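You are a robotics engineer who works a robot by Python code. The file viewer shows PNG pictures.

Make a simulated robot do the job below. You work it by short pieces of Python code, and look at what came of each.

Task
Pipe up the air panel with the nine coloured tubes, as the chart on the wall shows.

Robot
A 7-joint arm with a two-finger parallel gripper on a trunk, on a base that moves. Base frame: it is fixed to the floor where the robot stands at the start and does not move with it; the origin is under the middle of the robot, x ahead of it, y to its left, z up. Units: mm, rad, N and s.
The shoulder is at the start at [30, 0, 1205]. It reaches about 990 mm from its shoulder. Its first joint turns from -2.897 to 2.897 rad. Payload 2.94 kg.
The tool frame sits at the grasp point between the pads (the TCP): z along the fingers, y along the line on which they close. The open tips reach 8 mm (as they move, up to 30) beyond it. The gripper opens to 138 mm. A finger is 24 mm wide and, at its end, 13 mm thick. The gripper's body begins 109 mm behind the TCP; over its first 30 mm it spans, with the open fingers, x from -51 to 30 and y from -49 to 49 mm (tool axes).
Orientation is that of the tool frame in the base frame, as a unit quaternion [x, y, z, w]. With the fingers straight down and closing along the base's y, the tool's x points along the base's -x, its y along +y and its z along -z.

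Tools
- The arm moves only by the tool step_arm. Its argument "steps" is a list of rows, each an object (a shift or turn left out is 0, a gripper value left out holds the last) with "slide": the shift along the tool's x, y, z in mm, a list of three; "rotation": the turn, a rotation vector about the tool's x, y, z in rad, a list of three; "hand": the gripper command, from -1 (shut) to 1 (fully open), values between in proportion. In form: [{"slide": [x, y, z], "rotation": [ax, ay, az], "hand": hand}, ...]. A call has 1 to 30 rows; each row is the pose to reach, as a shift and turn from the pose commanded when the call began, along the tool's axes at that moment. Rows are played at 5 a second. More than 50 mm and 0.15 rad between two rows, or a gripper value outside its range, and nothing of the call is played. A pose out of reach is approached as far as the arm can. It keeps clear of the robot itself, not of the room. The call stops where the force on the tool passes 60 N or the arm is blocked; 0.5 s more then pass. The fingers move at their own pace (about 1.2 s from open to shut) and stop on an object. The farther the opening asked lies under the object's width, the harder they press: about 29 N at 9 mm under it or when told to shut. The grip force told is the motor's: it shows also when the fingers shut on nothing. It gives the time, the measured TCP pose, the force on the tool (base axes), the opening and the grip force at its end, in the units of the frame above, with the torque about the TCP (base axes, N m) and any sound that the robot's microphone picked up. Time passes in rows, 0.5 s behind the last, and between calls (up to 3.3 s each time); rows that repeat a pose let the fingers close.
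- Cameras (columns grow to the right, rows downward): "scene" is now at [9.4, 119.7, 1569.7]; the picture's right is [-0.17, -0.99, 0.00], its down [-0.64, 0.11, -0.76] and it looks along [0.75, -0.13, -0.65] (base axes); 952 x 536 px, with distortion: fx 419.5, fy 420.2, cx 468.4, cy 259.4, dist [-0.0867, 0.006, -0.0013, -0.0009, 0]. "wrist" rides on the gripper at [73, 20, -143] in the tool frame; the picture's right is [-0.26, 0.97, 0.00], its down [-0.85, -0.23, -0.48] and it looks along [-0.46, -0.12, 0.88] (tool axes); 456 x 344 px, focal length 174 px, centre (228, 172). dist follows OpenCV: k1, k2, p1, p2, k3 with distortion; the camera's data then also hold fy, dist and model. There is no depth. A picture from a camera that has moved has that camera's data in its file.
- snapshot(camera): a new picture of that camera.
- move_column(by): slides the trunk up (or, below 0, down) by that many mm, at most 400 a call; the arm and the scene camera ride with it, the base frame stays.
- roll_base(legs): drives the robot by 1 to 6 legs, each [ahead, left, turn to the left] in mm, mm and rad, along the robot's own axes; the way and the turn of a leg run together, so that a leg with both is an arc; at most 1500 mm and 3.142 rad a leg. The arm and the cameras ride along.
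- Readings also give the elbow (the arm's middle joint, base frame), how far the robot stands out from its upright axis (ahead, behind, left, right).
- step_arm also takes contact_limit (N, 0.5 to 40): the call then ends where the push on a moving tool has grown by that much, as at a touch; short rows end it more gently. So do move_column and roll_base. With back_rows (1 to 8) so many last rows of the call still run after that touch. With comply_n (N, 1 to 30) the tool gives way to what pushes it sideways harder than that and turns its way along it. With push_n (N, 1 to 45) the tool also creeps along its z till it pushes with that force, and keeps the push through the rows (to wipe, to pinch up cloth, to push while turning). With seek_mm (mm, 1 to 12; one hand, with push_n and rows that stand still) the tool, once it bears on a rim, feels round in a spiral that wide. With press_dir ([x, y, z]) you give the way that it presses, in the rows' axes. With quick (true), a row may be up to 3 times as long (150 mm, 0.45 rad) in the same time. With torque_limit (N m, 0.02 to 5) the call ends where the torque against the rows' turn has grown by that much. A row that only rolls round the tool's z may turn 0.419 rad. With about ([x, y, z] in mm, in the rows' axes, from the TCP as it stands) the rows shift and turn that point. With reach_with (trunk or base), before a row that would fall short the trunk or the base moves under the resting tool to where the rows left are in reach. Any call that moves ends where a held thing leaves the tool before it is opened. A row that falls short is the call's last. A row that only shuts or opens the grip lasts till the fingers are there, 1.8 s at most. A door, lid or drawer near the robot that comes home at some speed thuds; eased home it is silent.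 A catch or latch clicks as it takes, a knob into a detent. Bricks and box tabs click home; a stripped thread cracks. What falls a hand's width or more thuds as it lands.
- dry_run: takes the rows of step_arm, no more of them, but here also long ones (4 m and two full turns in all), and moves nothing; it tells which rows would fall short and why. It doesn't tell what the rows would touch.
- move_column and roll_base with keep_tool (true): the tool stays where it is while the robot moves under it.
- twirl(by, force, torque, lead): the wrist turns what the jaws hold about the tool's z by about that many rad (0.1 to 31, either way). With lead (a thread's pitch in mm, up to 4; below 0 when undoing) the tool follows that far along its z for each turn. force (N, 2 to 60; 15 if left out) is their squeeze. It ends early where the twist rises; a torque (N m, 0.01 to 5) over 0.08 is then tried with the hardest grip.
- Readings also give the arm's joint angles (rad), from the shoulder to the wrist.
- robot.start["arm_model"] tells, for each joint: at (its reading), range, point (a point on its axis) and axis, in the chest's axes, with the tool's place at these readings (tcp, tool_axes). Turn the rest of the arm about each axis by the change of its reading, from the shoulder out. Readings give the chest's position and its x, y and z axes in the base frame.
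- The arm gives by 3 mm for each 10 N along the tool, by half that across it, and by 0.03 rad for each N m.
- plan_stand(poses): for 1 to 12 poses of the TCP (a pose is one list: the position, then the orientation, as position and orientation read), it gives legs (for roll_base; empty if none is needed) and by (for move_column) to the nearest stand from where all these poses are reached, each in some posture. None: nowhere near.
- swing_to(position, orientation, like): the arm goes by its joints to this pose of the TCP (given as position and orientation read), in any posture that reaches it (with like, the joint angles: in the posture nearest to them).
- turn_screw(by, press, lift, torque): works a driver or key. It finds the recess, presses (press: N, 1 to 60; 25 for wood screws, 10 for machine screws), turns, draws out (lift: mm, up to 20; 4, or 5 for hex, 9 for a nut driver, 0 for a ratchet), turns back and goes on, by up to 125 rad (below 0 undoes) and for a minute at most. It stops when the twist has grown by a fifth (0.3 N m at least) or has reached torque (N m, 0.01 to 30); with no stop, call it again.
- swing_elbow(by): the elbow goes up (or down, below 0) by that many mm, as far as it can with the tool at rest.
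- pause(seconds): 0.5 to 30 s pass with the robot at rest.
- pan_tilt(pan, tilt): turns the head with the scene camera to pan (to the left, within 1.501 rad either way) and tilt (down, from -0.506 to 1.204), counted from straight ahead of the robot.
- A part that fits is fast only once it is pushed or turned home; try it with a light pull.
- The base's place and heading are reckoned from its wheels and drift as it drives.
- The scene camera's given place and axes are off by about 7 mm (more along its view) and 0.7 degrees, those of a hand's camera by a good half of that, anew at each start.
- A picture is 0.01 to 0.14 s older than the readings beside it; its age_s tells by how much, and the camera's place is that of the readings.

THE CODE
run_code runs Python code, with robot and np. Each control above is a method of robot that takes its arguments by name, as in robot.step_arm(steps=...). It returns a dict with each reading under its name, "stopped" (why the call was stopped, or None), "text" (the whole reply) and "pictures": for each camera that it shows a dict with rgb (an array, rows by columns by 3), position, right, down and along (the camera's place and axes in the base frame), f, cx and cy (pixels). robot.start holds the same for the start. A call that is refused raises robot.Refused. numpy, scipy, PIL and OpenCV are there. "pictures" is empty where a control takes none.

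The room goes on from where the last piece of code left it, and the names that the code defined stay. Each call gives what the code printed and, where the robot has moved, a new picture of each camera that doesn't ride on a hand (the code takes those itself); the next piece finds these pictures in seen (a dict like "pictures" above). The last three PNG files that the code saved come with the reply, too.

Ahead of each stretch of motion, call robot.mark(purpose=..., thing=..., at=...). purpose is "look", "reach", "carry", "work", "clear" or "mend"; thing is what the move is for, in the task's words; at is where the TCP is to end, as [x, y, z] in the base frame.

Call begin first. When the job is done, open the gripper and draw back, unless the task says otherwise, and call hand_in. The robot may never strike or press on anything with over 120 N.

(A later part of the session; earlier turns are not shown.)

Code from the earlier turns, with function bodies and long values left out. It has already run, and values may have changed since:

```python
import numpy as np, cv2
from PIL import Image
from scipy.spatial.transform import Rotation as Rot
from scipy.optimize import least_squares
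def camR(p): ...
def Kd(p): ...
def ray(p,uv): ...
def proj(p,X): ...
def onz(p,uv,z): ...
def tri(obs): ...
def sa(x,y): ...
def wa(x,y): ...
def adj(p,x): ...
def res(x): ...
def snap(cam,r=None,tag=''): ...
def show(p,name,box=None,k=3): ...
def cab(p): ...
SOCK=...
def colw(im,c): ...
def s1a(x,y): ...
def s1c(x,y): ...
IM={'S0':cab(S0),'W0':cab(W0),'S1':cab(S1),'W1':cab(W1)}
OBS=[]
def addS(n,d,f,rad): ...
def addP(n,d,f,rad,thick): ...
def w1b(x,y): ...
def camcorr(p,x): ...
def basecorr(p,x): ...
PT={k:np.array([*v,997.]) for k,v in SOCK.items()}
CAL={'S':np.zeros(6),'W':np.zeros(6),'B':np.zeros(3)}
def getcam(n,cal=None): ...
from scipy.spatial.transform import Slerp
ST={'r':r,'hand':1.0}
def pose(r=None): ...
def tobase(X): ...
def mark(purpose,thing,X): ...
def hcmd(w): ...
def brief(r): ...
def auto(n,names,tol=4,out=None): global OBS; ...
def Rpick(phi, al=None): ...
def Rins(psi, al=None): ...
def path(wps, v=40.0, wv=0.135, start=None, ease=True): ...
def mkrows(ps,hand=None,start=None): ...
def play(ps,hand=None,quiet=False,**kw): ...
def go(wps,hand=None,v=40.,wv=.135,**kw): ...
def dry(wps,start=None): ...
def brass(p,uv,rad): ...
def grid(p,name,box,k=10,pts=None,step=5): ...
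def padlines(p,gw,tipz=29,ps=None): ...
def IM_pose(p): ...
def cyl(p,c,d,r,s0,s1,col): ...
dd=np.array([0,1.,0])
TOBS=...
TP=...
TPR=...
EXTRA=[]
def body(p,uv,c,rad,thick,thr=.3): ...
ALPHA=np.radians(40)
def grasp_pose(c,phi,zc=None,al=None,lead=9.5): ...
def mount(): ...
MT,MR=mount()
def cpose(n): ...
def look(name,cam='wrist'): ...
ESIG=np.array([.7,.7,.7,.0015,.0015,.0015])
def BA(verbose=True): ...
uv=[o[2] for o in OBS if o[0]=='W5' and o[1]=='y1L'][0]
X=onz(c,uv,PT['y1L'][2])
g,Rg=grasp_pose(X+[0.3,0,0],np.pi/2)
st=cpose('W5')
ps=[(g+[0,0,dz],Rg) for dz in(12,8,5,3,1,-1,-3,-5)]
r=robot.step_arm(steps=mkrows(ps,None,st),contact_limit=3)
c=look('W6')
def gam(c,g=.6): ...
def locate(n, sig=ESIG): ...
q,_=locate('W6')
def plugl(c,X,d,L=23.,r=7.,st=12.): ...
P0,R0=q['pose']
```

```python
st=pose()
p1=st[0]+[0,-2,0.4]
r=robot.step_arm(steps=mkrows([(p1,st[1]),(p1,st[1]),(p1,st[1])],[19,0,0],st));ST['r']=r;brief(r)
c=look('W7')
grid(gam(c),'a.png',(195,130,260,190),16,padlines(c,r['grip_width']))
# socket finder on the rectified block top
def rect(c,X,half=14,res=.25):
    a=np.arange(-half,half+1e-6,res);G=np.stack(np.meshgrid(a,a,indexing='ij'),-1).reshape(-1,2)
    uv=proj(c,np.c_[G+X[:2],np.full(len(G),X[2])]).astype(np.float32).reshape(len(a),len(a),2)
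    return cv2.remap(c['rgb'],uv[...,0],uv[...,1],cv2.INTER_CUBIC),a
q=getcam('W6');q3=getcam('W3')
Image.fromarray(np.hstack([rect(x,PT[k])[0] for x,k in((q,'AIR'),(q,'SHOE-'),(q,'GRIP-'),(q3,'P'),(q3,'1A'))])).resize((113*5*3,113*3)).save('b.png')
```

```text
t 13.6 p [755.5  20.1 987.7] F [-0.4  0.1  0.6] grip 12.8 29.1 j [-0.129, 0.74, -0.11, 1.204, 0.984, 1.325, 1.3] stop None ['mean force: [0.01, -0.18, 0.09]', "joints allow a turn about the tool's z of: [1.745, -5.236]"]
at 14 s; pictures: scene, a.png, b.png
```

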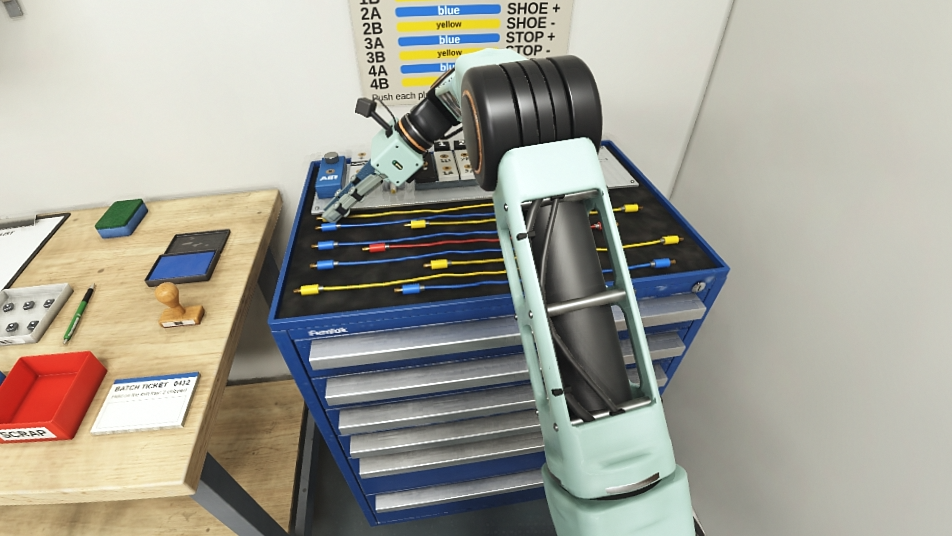

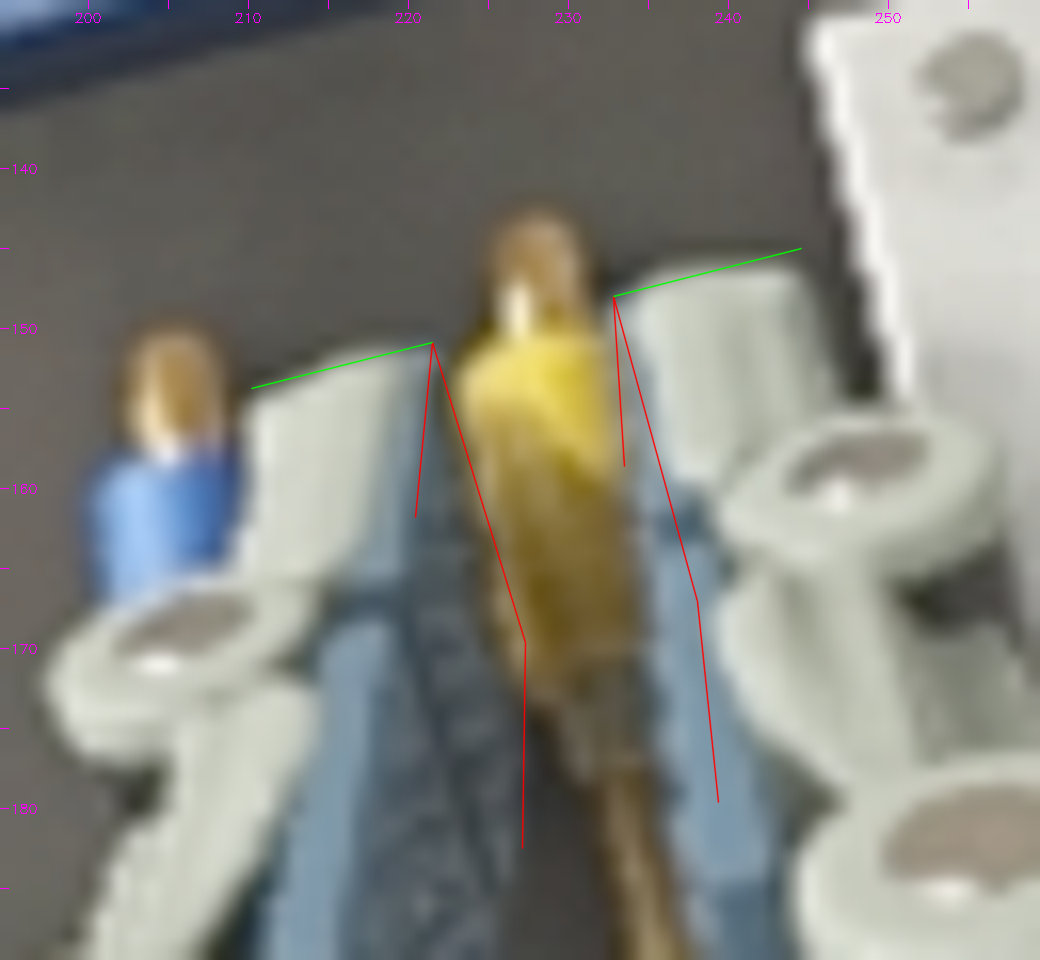

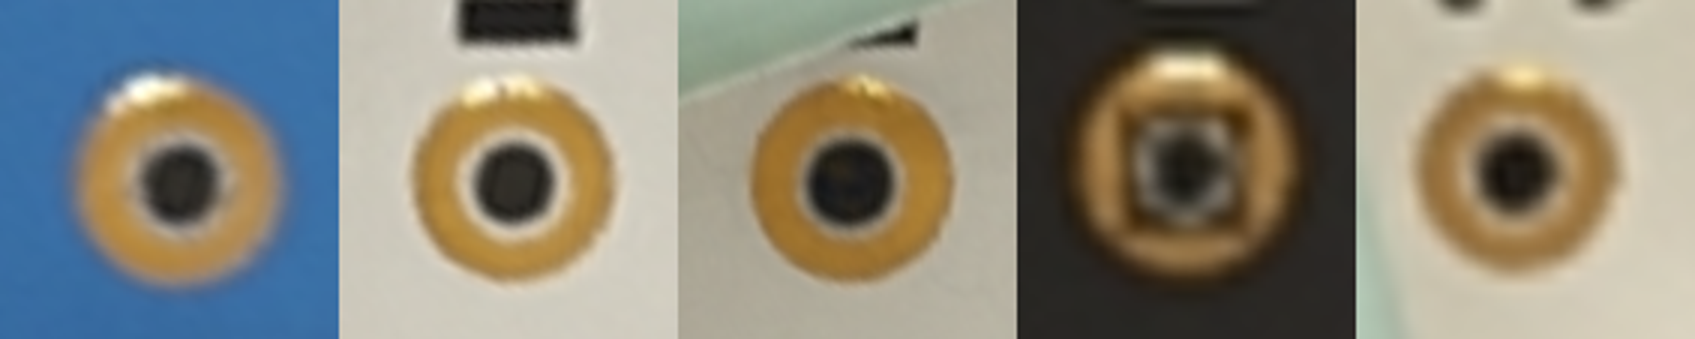

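```python
def ringfit(c,X,search=4.,rmax=8.8):
    im,a=rect(c,X,half=14+0,res=.35);im=im.astype(np.float32)
    if (im.sum(2)==0).mean()>.2:return None
    A,B=np.meshgrid(a,a,indexing='ij')
    def cost(o):
        rr=np.hypot(A-o[0],B-o[1]);m=rr<rmax+.7;r_=rr[m];v=im[m]
        bins=(r_/.45).astype(int);nb=bins.max()+1
        cen=np.array([r_[bins==b].mean() if (bins==b).any() else b*.45 for b in range(nb)])
        prof=np.array([np.median(v[bins==b],axis=0) if (bins==b).any() else v.mean(0) for b in range(nb)])
        pv=np.stack([np.interp(r_,cen,prof[:,i]) for i in range(3)],1)
        e=np.linalg.norm(v-pv,axis=1);w=np.clip(rmax+.7-r_,0,1)
        return (np.log1p((e/14)**2)*w).sum()/w.sum()
    # coarse: brass ring template
    Wb=np.clip(im[...,0]-im[...,2]-25,0,45);best=None
    rr=np.hypot(A,B);n=int(9.5/.35);m0=len(a)//2
    T=((rr>5)&(rr<8.2)).astype(np.float32)-1.5*(rr<3.2);T=T[m0-n:m0+n+1,m0-n:m0+n+1].astype(np.float32)
    S=cv2.matchTemplate(Wb,T,cv2.TM_CCORR);i,j=np.unravel_index(S.argmax(),S.shape);o=np.array([a[i+n]-a[m0],a[j+n]-a[m0]])
    from scipy.optimize import minimize
    s=minimize(cost,o,method='Nelder-Mead',options=dict(xatol=.03,fatol=1e-4,initial_simplex=o+np.array([[0,0],[.6,0],[0,.6]])))
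    return X+[s.x[0],s.x[1],0],s.fun
def rings(n,names,tol=4.2,show_=None):
    global OBS
    c=getcam(n);got=[];tiles=[]
    OBS=[o for o in OBS if not(o[0]==n and o[1] in names)]
    for k in names:
        uv=proj(c,PT[k])[0]
        if (PT[k]-c['position'])@camR(c)[:,2]<20 or not(8<uv[0]<c['rgb'].shape[1]-8 and 8<uv[1]<c['rgb'].shape[0]-8):continue
        f=ringfit(c,PT[k])
        if f is None:continue
        t=rect(c,f[0])[0].copy();cv2.circle(t,(56,56),34,(0,255,0),1);cv2.circle(t,(56,56),14,(0,255,0),1);cv2.putText(t,k,(2,12),0,.4,(255,0,0),1);tiles.append(t)
        if np.linalg.norm(f[0]-PT[k])<tol: OBS.append((n,k,proj(c,f[0])[0]));got.append((k,(f[0]-PT[k])[:2].round(1).tolist(),round(float(f[1]),2)))
    print(n,got)
    if show_ and tiles:Image.fromarray(np.hstack(tiles)).resize((226*len(tiles),226)).save(show_)
rings('W3','AIR SHOE- SHOE+ GRIP- GRIP+ P 1A 1B'.split())
rings('W4','AIR SHOE- SHOE+ GRIP+'.split());rings('W5','AIR SHOE- SHOE+ GRIP-'.split());rings('W6','AIR SHOE- GRIP-'.split())
PL,PS=23.,12.
def dvec(al=None):
    al=ALPHA if al is None else al
    return np.array([np.sin(al),0,np.cos(al)]),np.array([np.cos(al),0,-np.sin(al)])
d_t,h_t=dvec()
HELD={'c':d_t*21-21.5*h_t,'d':d_t}
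def tip_t():return HELD['c']+HELD['d']*(PL/2+PS)
def heldl(c):
    P0,R0=c['pose'];return plugl(c,P0+R0@HELD['c'],R0@HELD['d'])
def ins_pose(S,psi,dz):
    R=Rins(psi);return np.array(S)+[0,0,dz]-R@tip_t(),R
c=getcam('W7');grid(gam(c),'c.png',(195,130,260,190),12,heldl(c))
p0,R0=pose();hp,Ri=ins_pose(PT['GRIP-'],0,25)
sl=Slerp([0,1],Rot.from_matrix([R0,Ri]))
mark('carry','yellow tube to GRIP -',ins_pose(PT['GRIP-'],0,-12)[0])
go([(p0+[0,-5,35],sl(.04).as_matrix()),(np.array([775,-25,1080.]),sl(.6).as_matrix())],hand=0,v=30)
c=look('W8');s=look('S8','scene')
show(c,'a.png');show(s,'b.png',(290,40,650,280),4)
```

```text
W3 [('AIR', [0.3, -0.6], 0.54), ('SHOE-', [0.2, -0.6], 0.65), ('SHOE+', [0.4, -0.3], 0.57), ('GRIP-', [0.3, -0.3], 0.63), ('GRIP+', [0.0, -0.0], 0.54), ('P', [-0.2, -0.0], 1.2), ('1A', [0.2, -0.8], 0.49), ('1B', [0.5, -0.7], 0.52)]
W4 [('AIR', [-0.0, 0.6], 0.73), ('SHOE-', [-0.2, 0.4], 0.6), ('SHOE+', [-0.2, 0.6], 0.57), ('GRIP+', [-0.6, 0.9], 0.54)]
W5 [('AIR', [0.6, 1.8], 0.68), ('SHOE-', [0.6, 1.6], 0.63), ('SHOE+', [0.9, 1.7], 0.91), ('GRIP-', [0.5, 1.5], 0.77)]
W6 [('AIR', [1.3, 0.8], 0.6), ('SHOE-', [1.2, 0.5], 0.61), ('GRIP-', [1.1, 0.2], 0.48)]
t 16.4 p [ 774.6  -24.9 1080.3] F [-1.  -0.9 -0.5] grip 12.8 28.4 j [-0.394, 0.574, -0.25, 1.0, 0.297, 1.285, 0.789] stop None ["joints allow a turn about the tool's z of: [2.443, -4.014]"]
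at 16 s; pictures: scene, c.png, a.png, b.png
```

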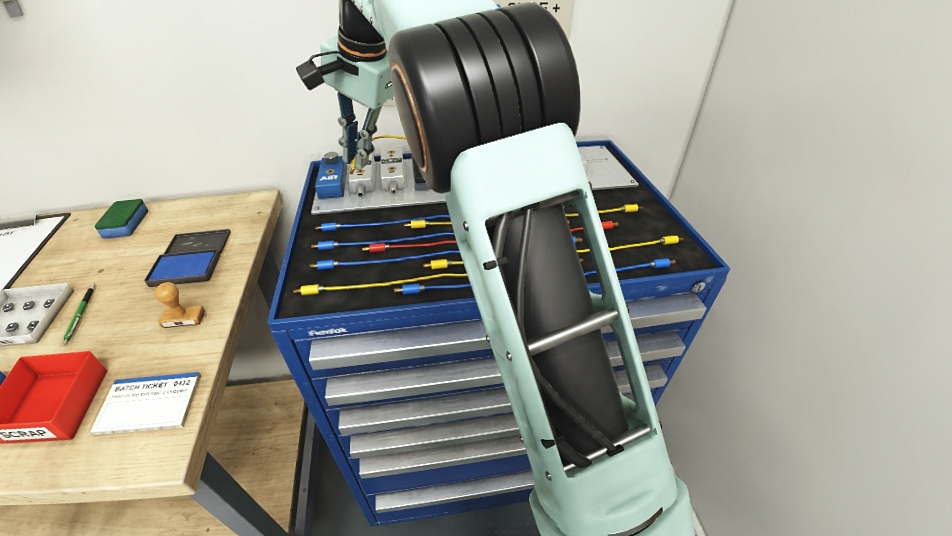

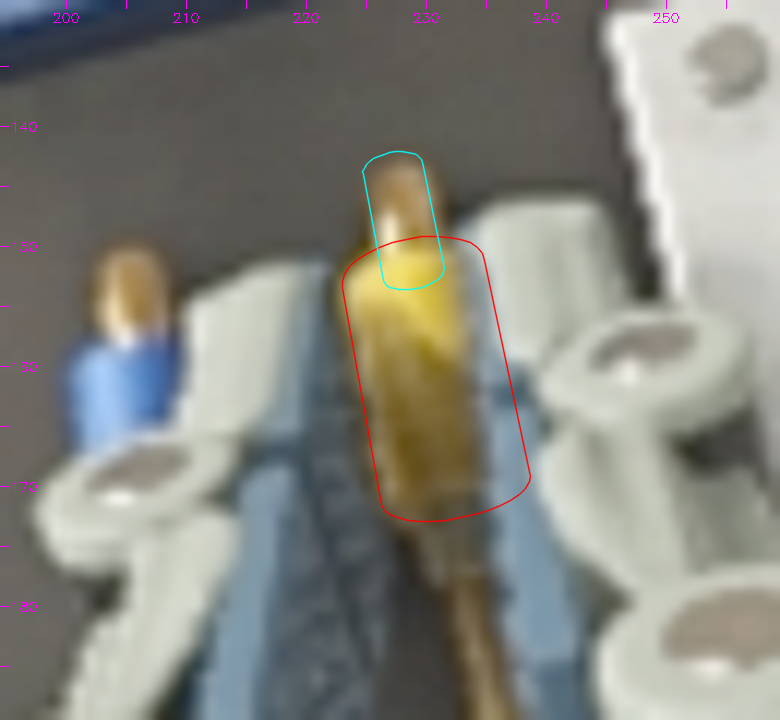

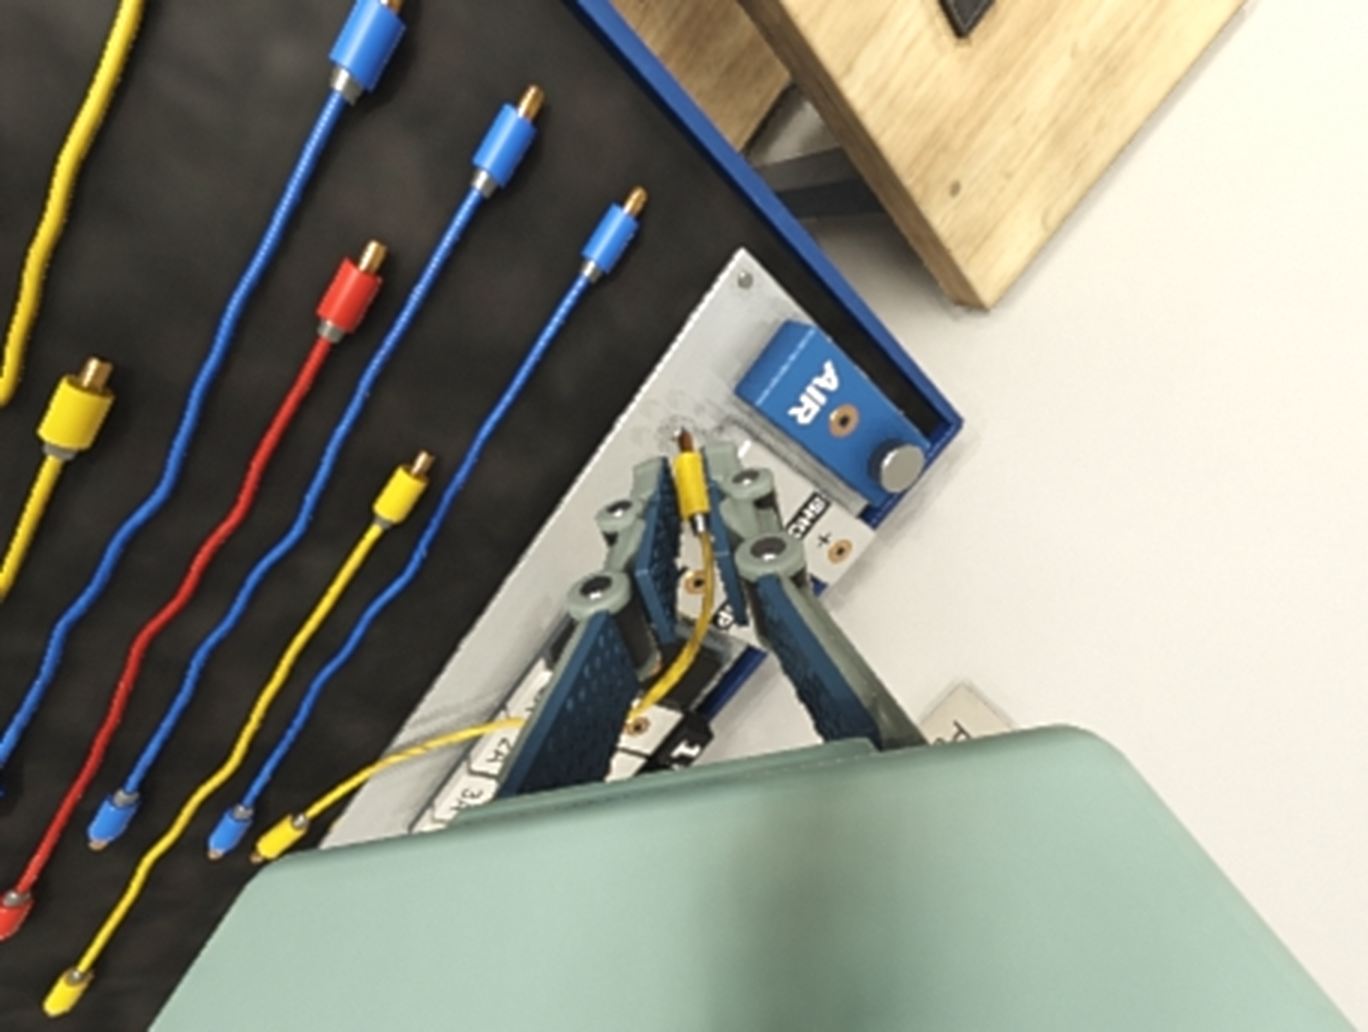

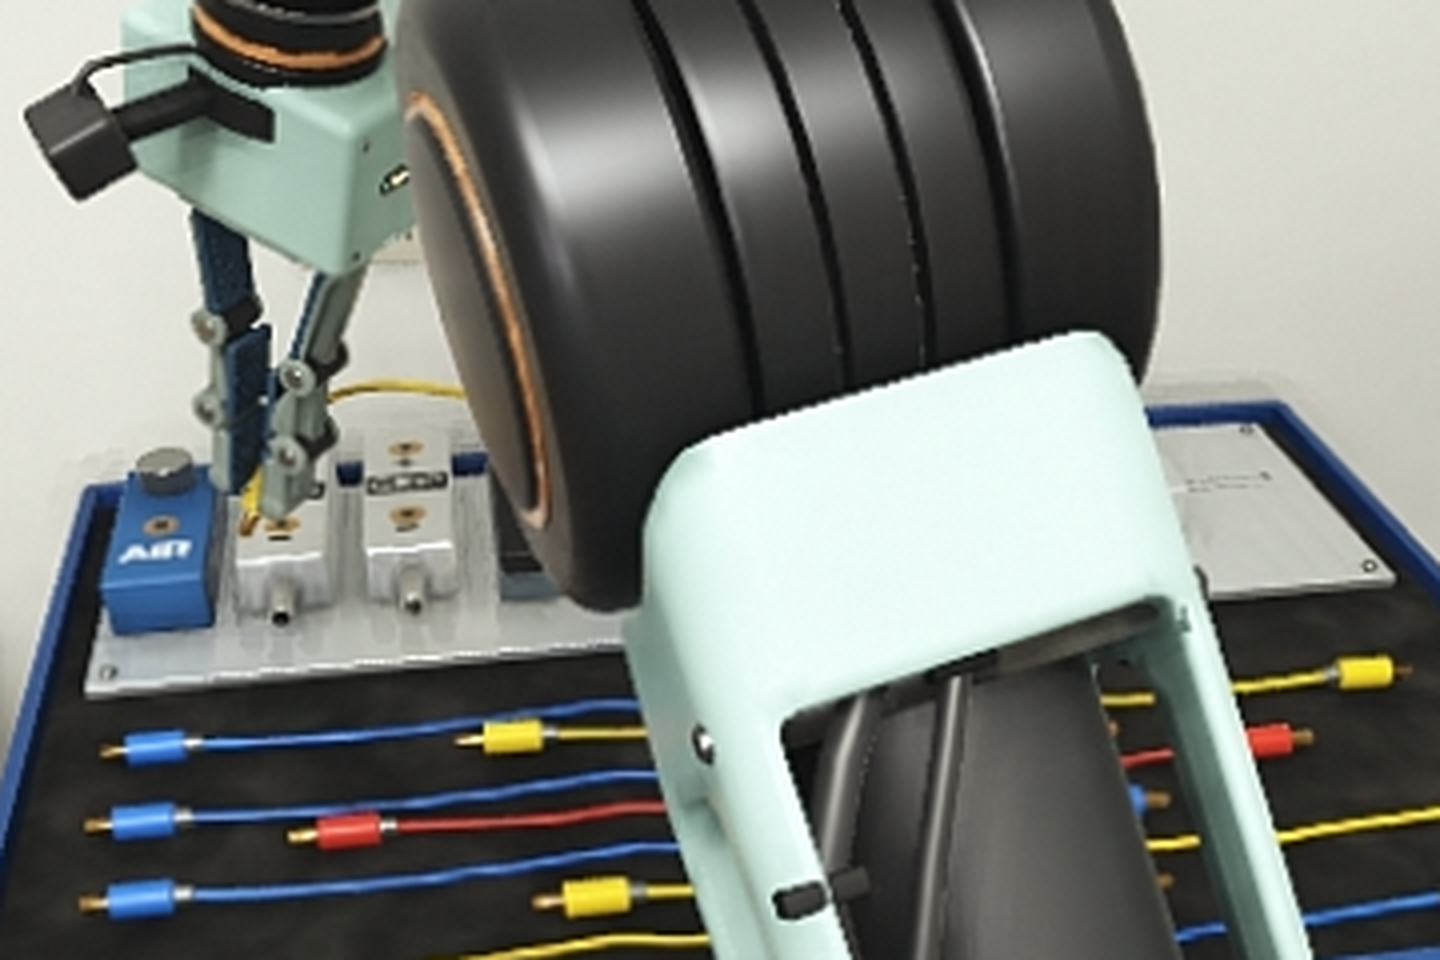

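```python
rings('W8','AIR SHOE+'.split())
hp,Ri=ins_pose(PT['GRIP-'],0,14)
go([(hp+[-12,5,18],Slerp([0,1],Rot.from_matrix([pose()[1],Ri]))(.85).as_matrix()),(hp,Ri)],hand=0,v=30)
c=look('W9');s=look('S9','scene')
show(c,'a.png');show(s,'b.png',(290,40,650,280),4)
a_=np.linspace(0,2*np.pi,33)
def ringl(c,X,r=8.4,col=(0,255,0)):return (proj(c,X+r*np.c_[np.cos(a_),np.sin(a_),0*a_]),col)
grid(gam(c,.8),'c.png',(190,110,270,190),12,heldl(c)+[ringl(c,PT['GRIP-']),ringl(c,PT['GRIP-'],3.5)])
```

```text
W8 [('AIR', [-0.6, -0.7], 0.55), ('SHOE+', [-1.2, -0.3], 0.56)]
t 18.4 p [ 839.1  -73.5 1052.9] F [ 0.3 -0.9 -0.9] grip 12.8 28.9 j [-0.494, 0.468, -0.291, 1.395, -0.082, 0.621, 0.328] stop None ["joints allow a turn about the tool's z of: [3.316, -3.84]"]
at 18 s; pictures: scene, a.png, b.png, c.png
```

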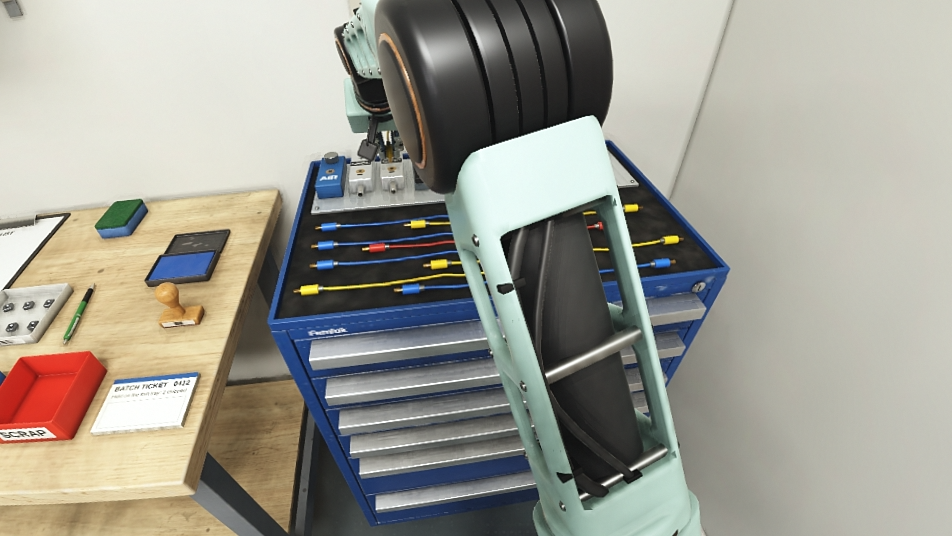

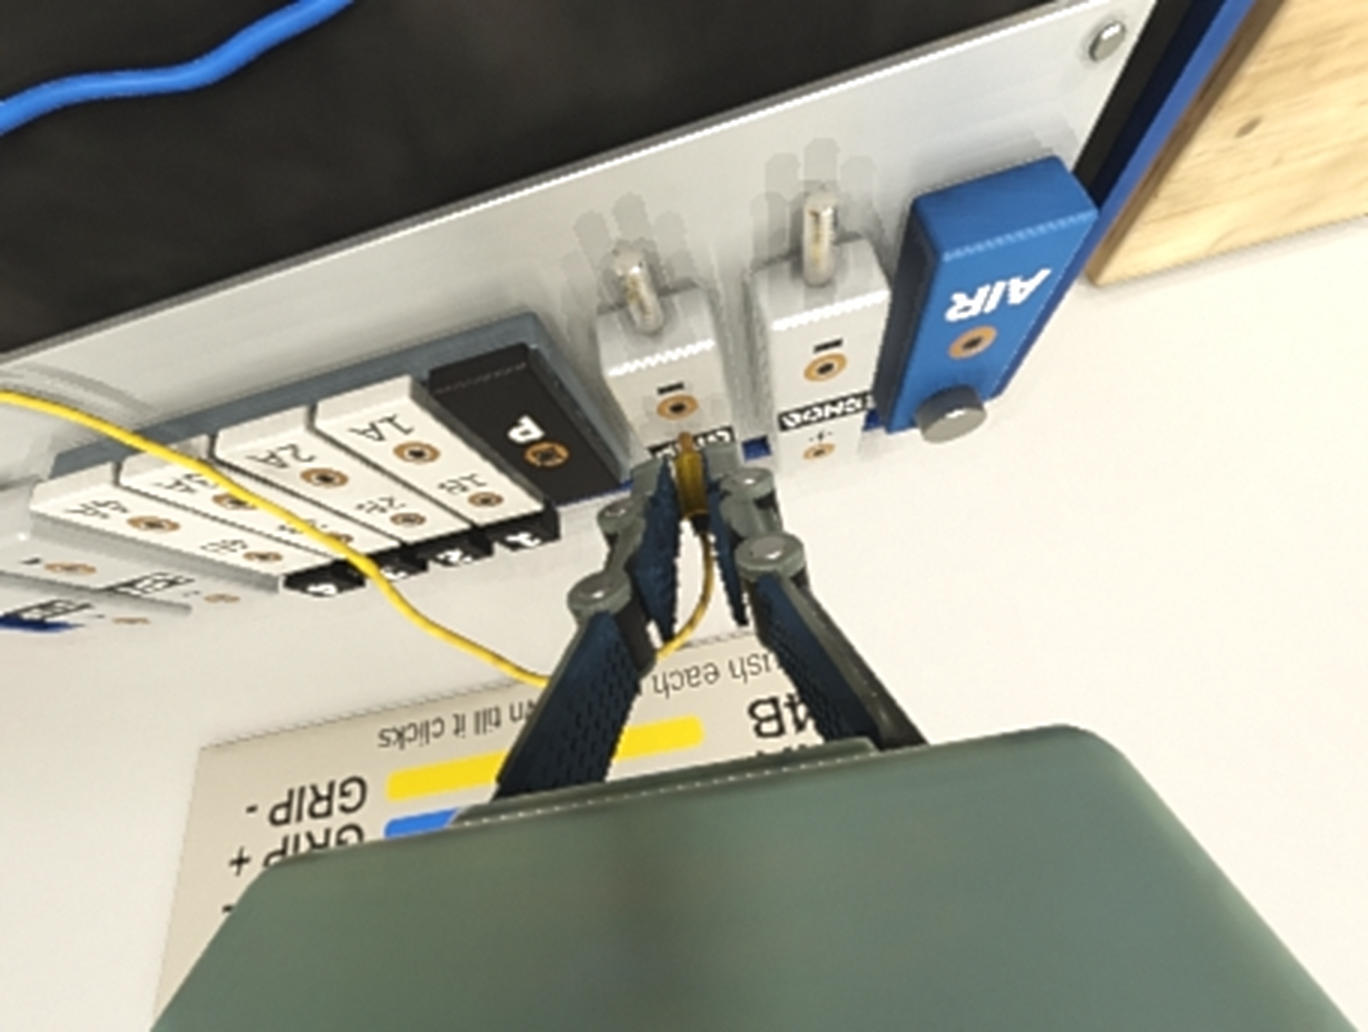

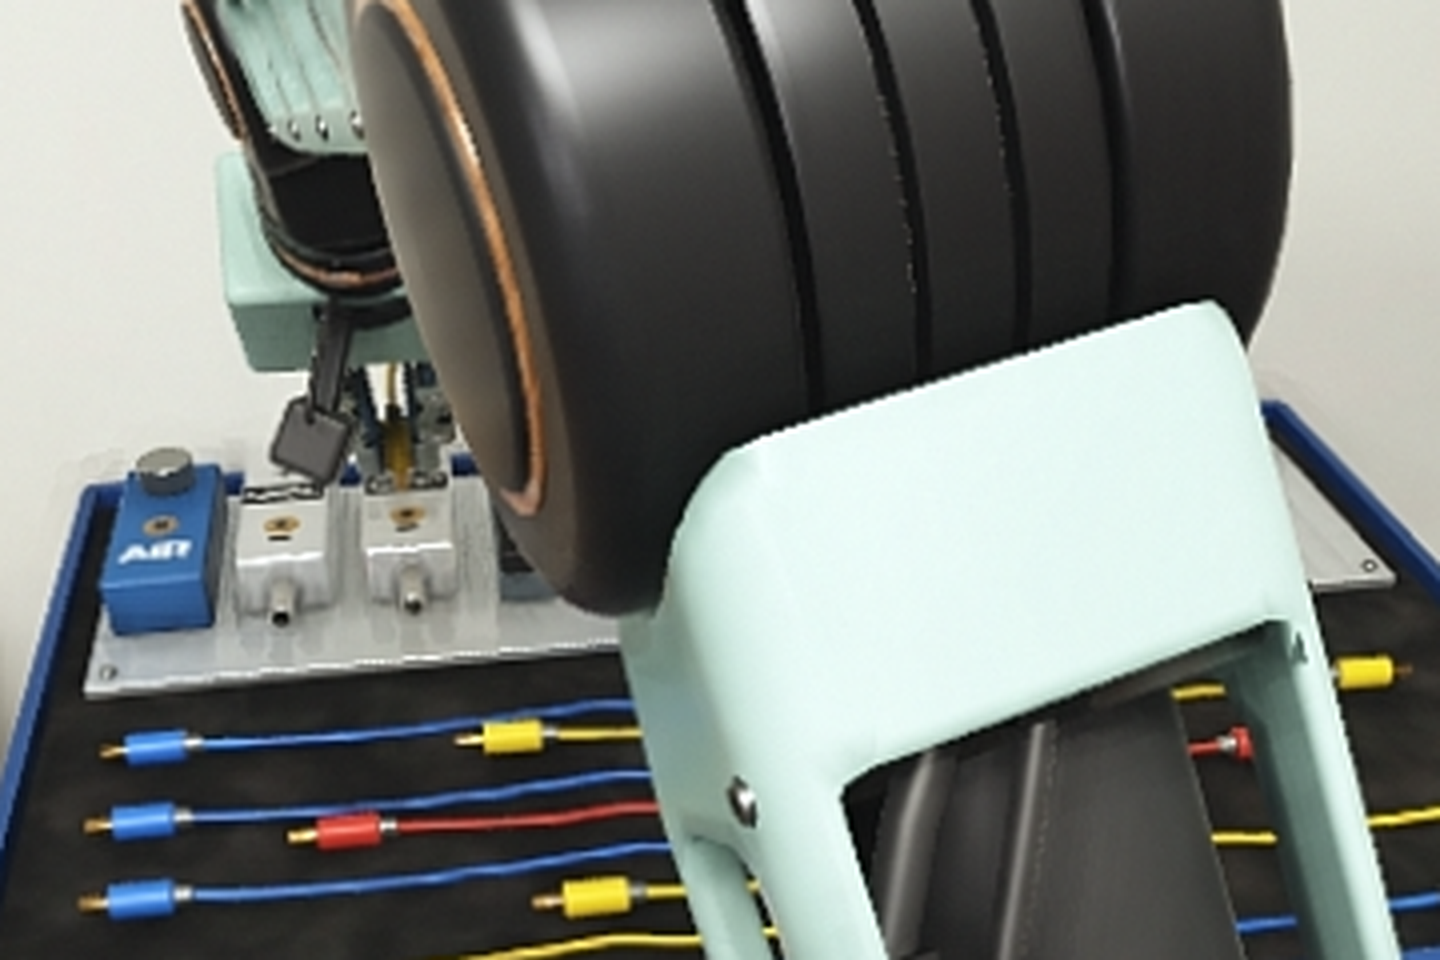

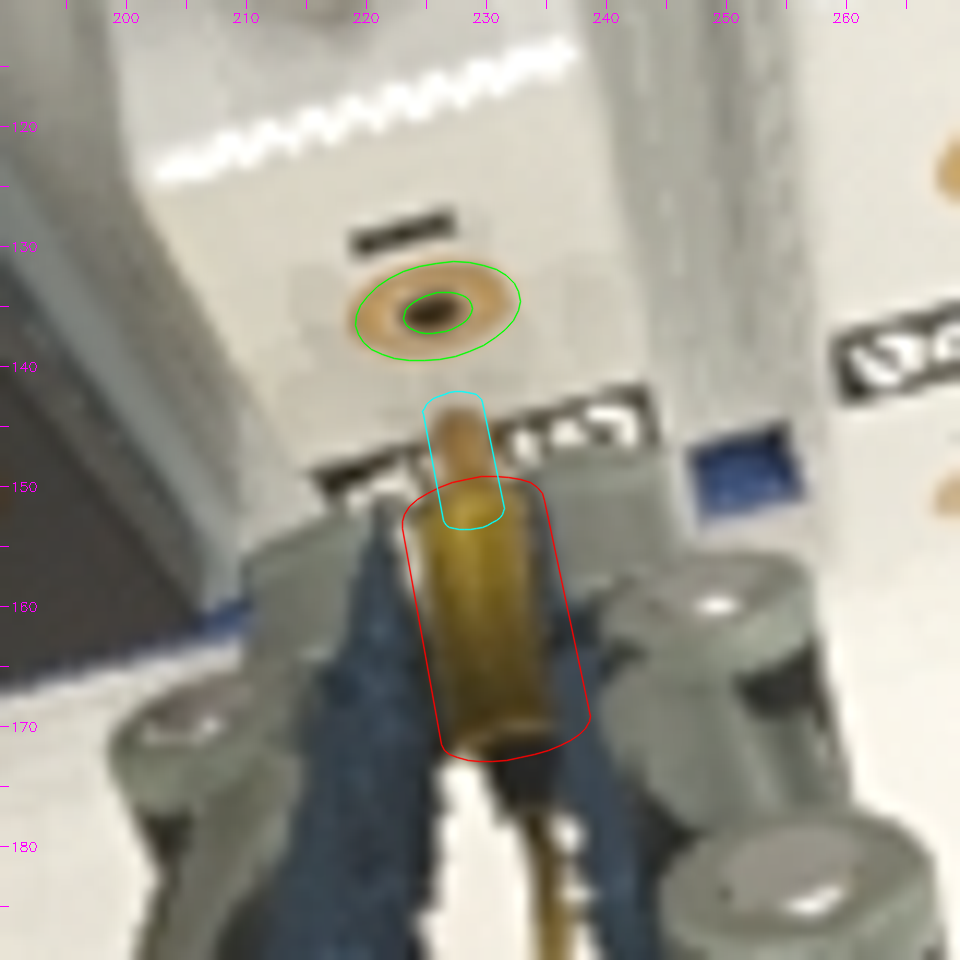

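```python
rings('W9','AIR SHOE- SHOE+ GRIP- P 1A 1B 2A 2B 4A 4B LIFT- LIFT+'.split(),show_='a.png')
OBS=[o for o in OBS if not(o[0] in('W5','W6') and o[1][0] in 'ybr')]
D,E=BA(list(SOCK)+['y1L'])
q,_=locate('W9')
P0,R0=q['pose'];print('tip-socket',P0+R0@tip_t()-PT['GRIP-'],'axis',R0@HELD['d']*100)
```

```text
W9 [('AIR', [-0.5, -1.7], 0.89), ('SHOE-', [-0.6, -1.5], 0.84), ('SHOE+', [-1.9, -1.6], 0.83), ('GRIP-', [-0.4, -0.7], 0.66), ('P', [-0.2, -0.7], 1.09), ('1A', [-0.0, -0.9], 1.13), ('1B', [-0.2, -0.8], 0.98), ('2A', [-0.5, -1.0], 1.15), ('2B', [0.7, -1.0], 1.04), ('4A', [-0.5, -1.3], 1.22), ('4B', [0.0, -1.0], 1.23), ('LIFT-', [-0.6, -0.0], 0.98), ('LIFT+', [-0.6, 0.2], 0.63)]
S [ -3.9   1.8 -11.5] [ 0.1 -3.1 -5. ] W [-2.  -1.6 -7.8] [-0.9 -3.3 -0.6] sdW [0.3 0.5 0.7] [1.7 1.4 1.4] {'o': array([11.7, 69.3,  7.4]), 'n': array([11.3, 11.7, 28.4]), 'h1': array([12.8, 25.8, -6.8]), 'h2': array([ 12.8,  26.6, -47.3]), 't': array([12. , 22.7, 28.7])}
  S0 0.11 [-0.1  0.1  0. ] [-0.9 -0.1 -0.1]
  W0 0.1 [ 0.1 -0.1 -0.1] [ 0. -0. -0.]
  S1 0.11 [ 0.2 -0.   0.1] [-0.1 -0.2  0.1]
  W1 0.13 [-0.6  0.5  0.6] [0.7 0.3 0.5]
  W2 0.12 [ 0.5 -0.1 -0.7] [-0.8 -0.3  0.4]
  S2 0.19 [ 0.  -0.1  0.2] [ 0.4 -0.  -0.3]
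  W3 0.13 [-0.1  0.5 -0.3] [0.5 0.3 0.2]
  W4 0.14 [ 0.2 -0.3  0.4] [-0.1  0.3 -0.4]
  W5 0.04 [ 0.  -1.2 -0.4] [-0.7  0.2 -0.4]
  W6 0.05 [-0.4 -0.2 -0.6] [-0.2  0.5 -0. ]
  W8 0.07 [0.2 0.2 0.3] [ 0.2 -0.6  0.2]
  W9 0.08 [-0.2  0.5  0.4] [ 0.4 -0.5  0.5]
AIR [869.8  43.8 994.7] [0.6 0.6 0.8]
SHOE- [861.  -14.1 994.5] [0.6 0.5 0.8]
SHOE+ [932.3 -14.1 994.4] [0.8 0.6 0.8]
GRIP- [861.2 -74.3 994.5] [0.6 0.5 0.8]
GRIP+ [932.5 -74.4 994.5] [0.8 0.5 0.8]
P [ 870.6 -135.4  994.3] [0.8 0.5 1. ]
1A [ 845.6 -179.5  994.2] [0.7 0.5 0.8]
1B [ 896.  -179.6  994.2] [0.8 0.6 0.8]
2A [ 845.6 -221.6  994.2] [0.8 0.6 0.8]
2B [ 895.5 -221.6  994.2] [1.1 0.8 0.8]
3A [ 845.8 -263.4  994.2] [1.  0.7 0.8]
3B [ 896.1 -264.1  994.2] [1.1 0.8 0.8]
4A [ 845.6 -305.6  994.2] [0.8 0.7 0.8]
4B [ 896.1 -306.   994.2] [1.  0.8 0.8]
LIFT- [ 861.7 -374.7  994.5] [0.9 0.8 0.8]
LIFT+ [ 932.6 -374.5  994.5] [1.1 1.  0.8]
STOP- [ 861.8 -439.8  994.5] [1.2 1.  0.8]
STOP+ [ 933.2 -439.7  994.5] [1.4 1.1 0.8]
y1L [755.7  41.1 967.2] [0.6 0.7 0.8]
 loc W9 13 shift [-0.1  0.6  0.4] rms 0.08
tip-socket [-0.6  0.5 11.8] axis [  -0.3   -0.1 -100. ]
at 18 s; pictures: none, as the robot has not moved
```

```python
def tipz(S):
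    p,R=pose();return p+R@tip_t()-S
S=PT['GRIP-']
mark('work','press the yellow plug into GRIP -',ins_pose(S,0,-12)[0])
ps=[ins_pose(S,0,dz) for dz in(7,3,0,-2.5,-5,-7.5,-10,-12,-13)]
r=robot.step_arm(steps=mkrows(ps,0,q['pose']),contact_limit=6);ST['r']=r;brief(r);print(tipz(S),r['wrist_torque'])
c=look('W10');rings('W10','AIR SHOE- SHOE+ P 1A 1B 2A'.split());q,_=locate('W10');P0,R0=q['pose'];print('tip-socket',P0+R0@tip_t()-S)
grid(gam(q,.8),'c.png',(190,110,270,190),12,heldl(q)+[ringl(q,S)])
```

```text
t 20.8 p [ 840.7  -74.6 1032.6] F [-2.2 -0.1  0. ] grip 12.8 29.5 j [-0.503, 0.482, -0.3, 1.433, -0.091, 0.569, 0.353] stop stopped in row 9: the force on the tool changed by as much as was asked; the commanded pose now lies on the row's line, as far along as the tool got ["joints allow a turn about the tool's z of: [3.316, -3.84]", "stopped in row 9: the force on the tool changed by as much as was asked; the commanded pose now lies on the row's line, as far along as the tool got"]
[ 1.1 -0.4 -6.3] [0.01, 0.07, 0.02]
W10 [('AIR', [2.0, -1.7], 1.02), ('SHOE-', [2.0, -1.7], 0.8), ('SHOE+', [1.1, -1.8], 0.85), ('P', [2.1, -1.6], 0.99), ('1A', [2.1, -1.7], 1.05), ('1B', [2.0, -1.8], 0.9), ('2A', [2.1, -1.8], 1.06)]
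 loc W10 7 shift [-1.9  1.5 -0. ] rms 0.09
tip-socket [ 0.2 -0.  -7. ]
at 21 s; pictures: scene, c.png
```

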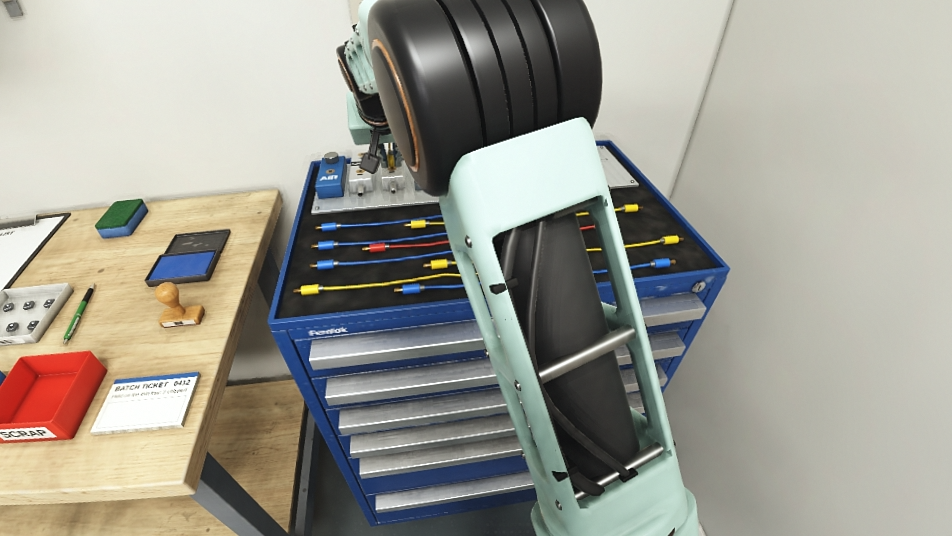

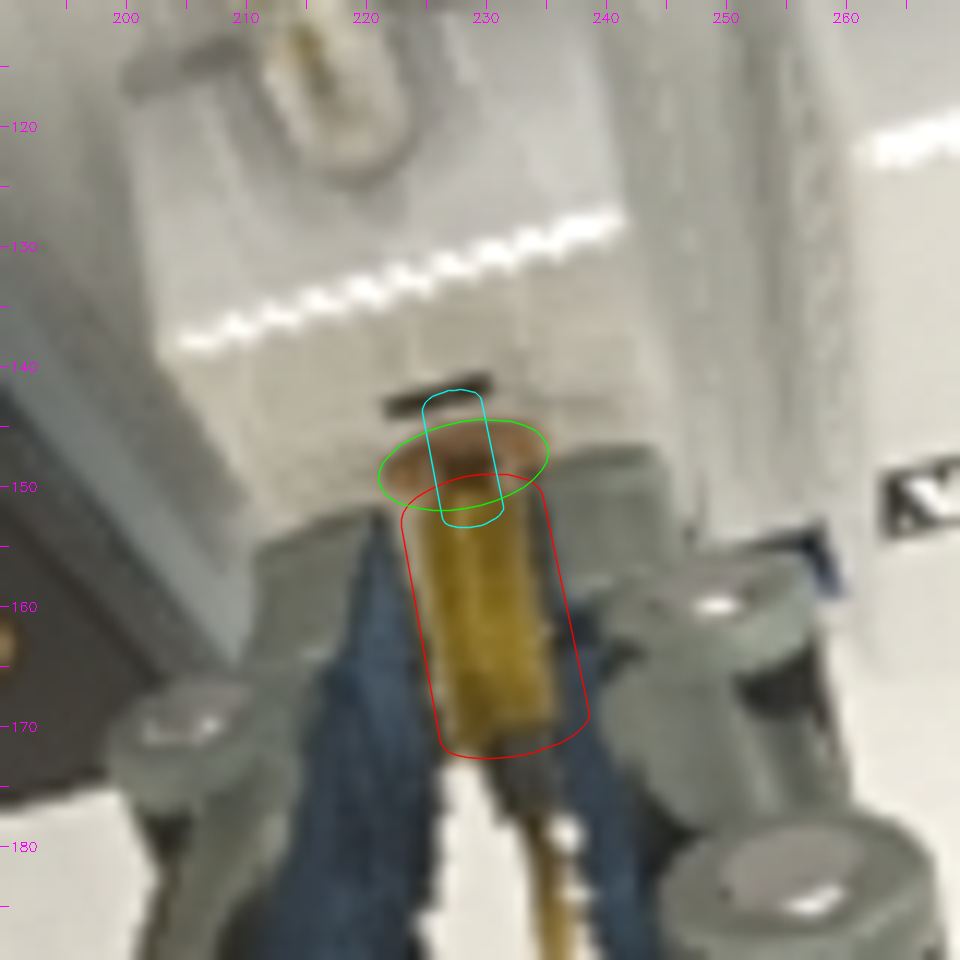

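```python
st=pose()
ps=[(st[0]+[0,0,-dz],st[1]) for dz in(2,4,5.5,7,8.5,10)]
r=robot.step_arm(steps=mkrows(ps,0,st),contact_limit=22);ST['r']=r;brief(r);print(tipz(S),r['wrist_torque']);print(r.keys())
c=look('W11');rings('W11','AIR SHOE- SHOE+ P 1A 1B 2A'.split());q,_=locate('W11');P0,R0=q['pose'];print('tip-socket',P0+R0@tip_t()-S)
grid(gam(q,.8),'c.png',(190,110,270,190),12,heldl(q)+[ringl(q,S)])
```

```text
t 22.3 p [ 839.4  -73.6 1032.2] F [-1.9  0.3 10.8] grip 12.8 29.0 j [-0.506, 0.48, -0.304, 1.449, -0.094, 0.541, 0.358] stop None ["joints allow a turn about the tool's z of: [3.316, -3.84]"]
[ 0.3  0.9 -6.4] [0.06, -0.2, 0.02]
dict_keys(['stopped', 'text', 'time', 'position', 'orientation', 'contact_force', 'wrist_torque', 'grip_width', 'grip_force', 'joint angles', 'elbow', "joints allow a turn about the tool's z of", 'trunk travel left (down, up)', 'robot x, y, heading', 'stands out', 'chest position', 'chest axes', 'head pan, tilt', 'pictures'])
W11 [('AIR', [1.1, -0.9], 0.89), ('SHOE-', [1.0, -1.2], 0.91), ('SHOE+', [0.5, -1.3], 0.75), ('P', [1.8, -1.6], 0.92), ('1A', [1.4, -1.9], 0.96), ('1B', [1.7, -2.0], 1.15), ('2A', [1.6, -2.3], 1.1)]
 loc W11 7 shift [-0.5  1.1 -0.4] rms 0.09
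tip-socket [ 1.1  0.  -8.3]
at 22 s; pictures: scene, c.png
```

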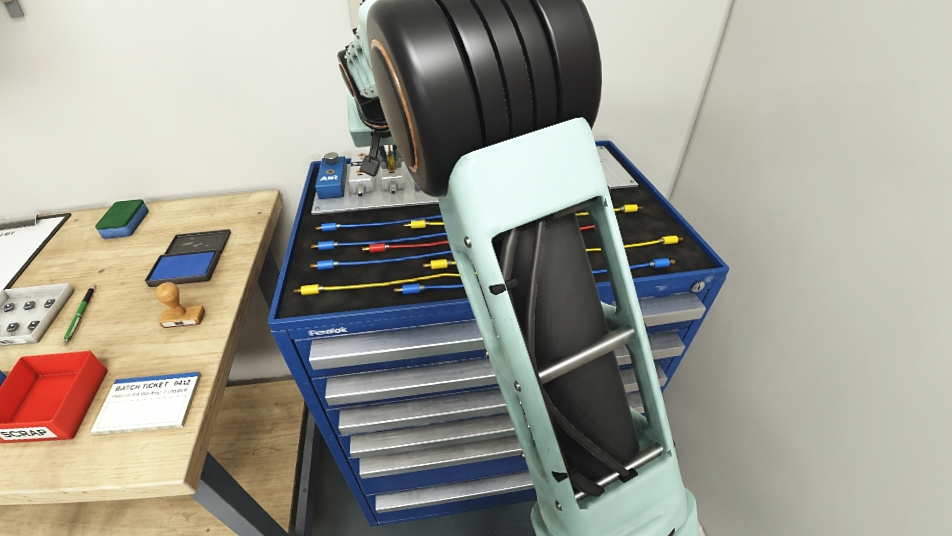

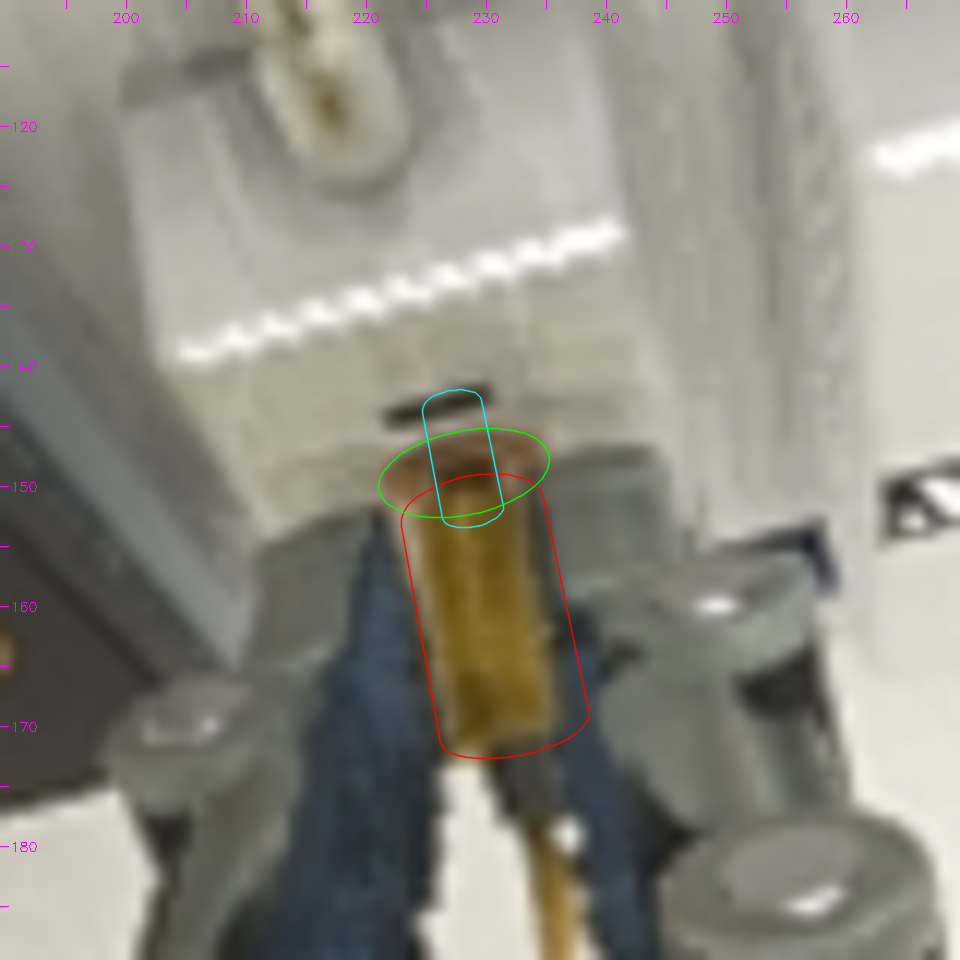

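```python
def press(n,rows=5,**kw):
    R=pose()[1];dn=R.T@np.array([0,0,-1.])
    r=robot.step_arm(steps=[{'hand':-1}]*rows,push_n=n,press_dir=[float(v) for v in dn],**kw);ST['r']=r;brief(r);return r
r=press(20);print(tipz(S),r['wrist_torque'])
c=look('W12');rings('W12','AIR SHOE- SHOE+ P 1A 1B 2A'.split());q,_=locate('W12');P0,R0=q['pose'];print('tip-socket',P0+R0@tip_t()-S,R0@HELD['d']*100)
grid(gam(q,.8),'c.png',(190,110,270,190),12,heldl(q)+[ringl(q,S)])
```

```text
t 23.6 p [ 840.9  -73.7 1026.4] F [-3.6 -0.9 18.1] grip 12.8 28.6 j [-0.511, 0.483, -0.309, 1.468, -0.099, 0.513, 0.365] stop None ['mean force: [-2.1, -1.13, 13.84]', "joints allow a turn about the tool's z of: [3.316, -3.84]", 'heard: snap']
[  2.4   0.9 -12. ] [0.07, -0.27, 0.0]
W12 [('AIR', [3.3, -0.4], 1.02), ('SHOE-', [3.1, -1.0], 0.94), ('SHOE+', [2.8, -1.0], 0.67)]
 loc W12 3 shift [-1.   1.3 -0.9] rms 0.13
tip-socket [  1.8   0.3 -13. ] [   2.4    0.3 -100. ]
at 24 s; pictures: scene, c.png
```

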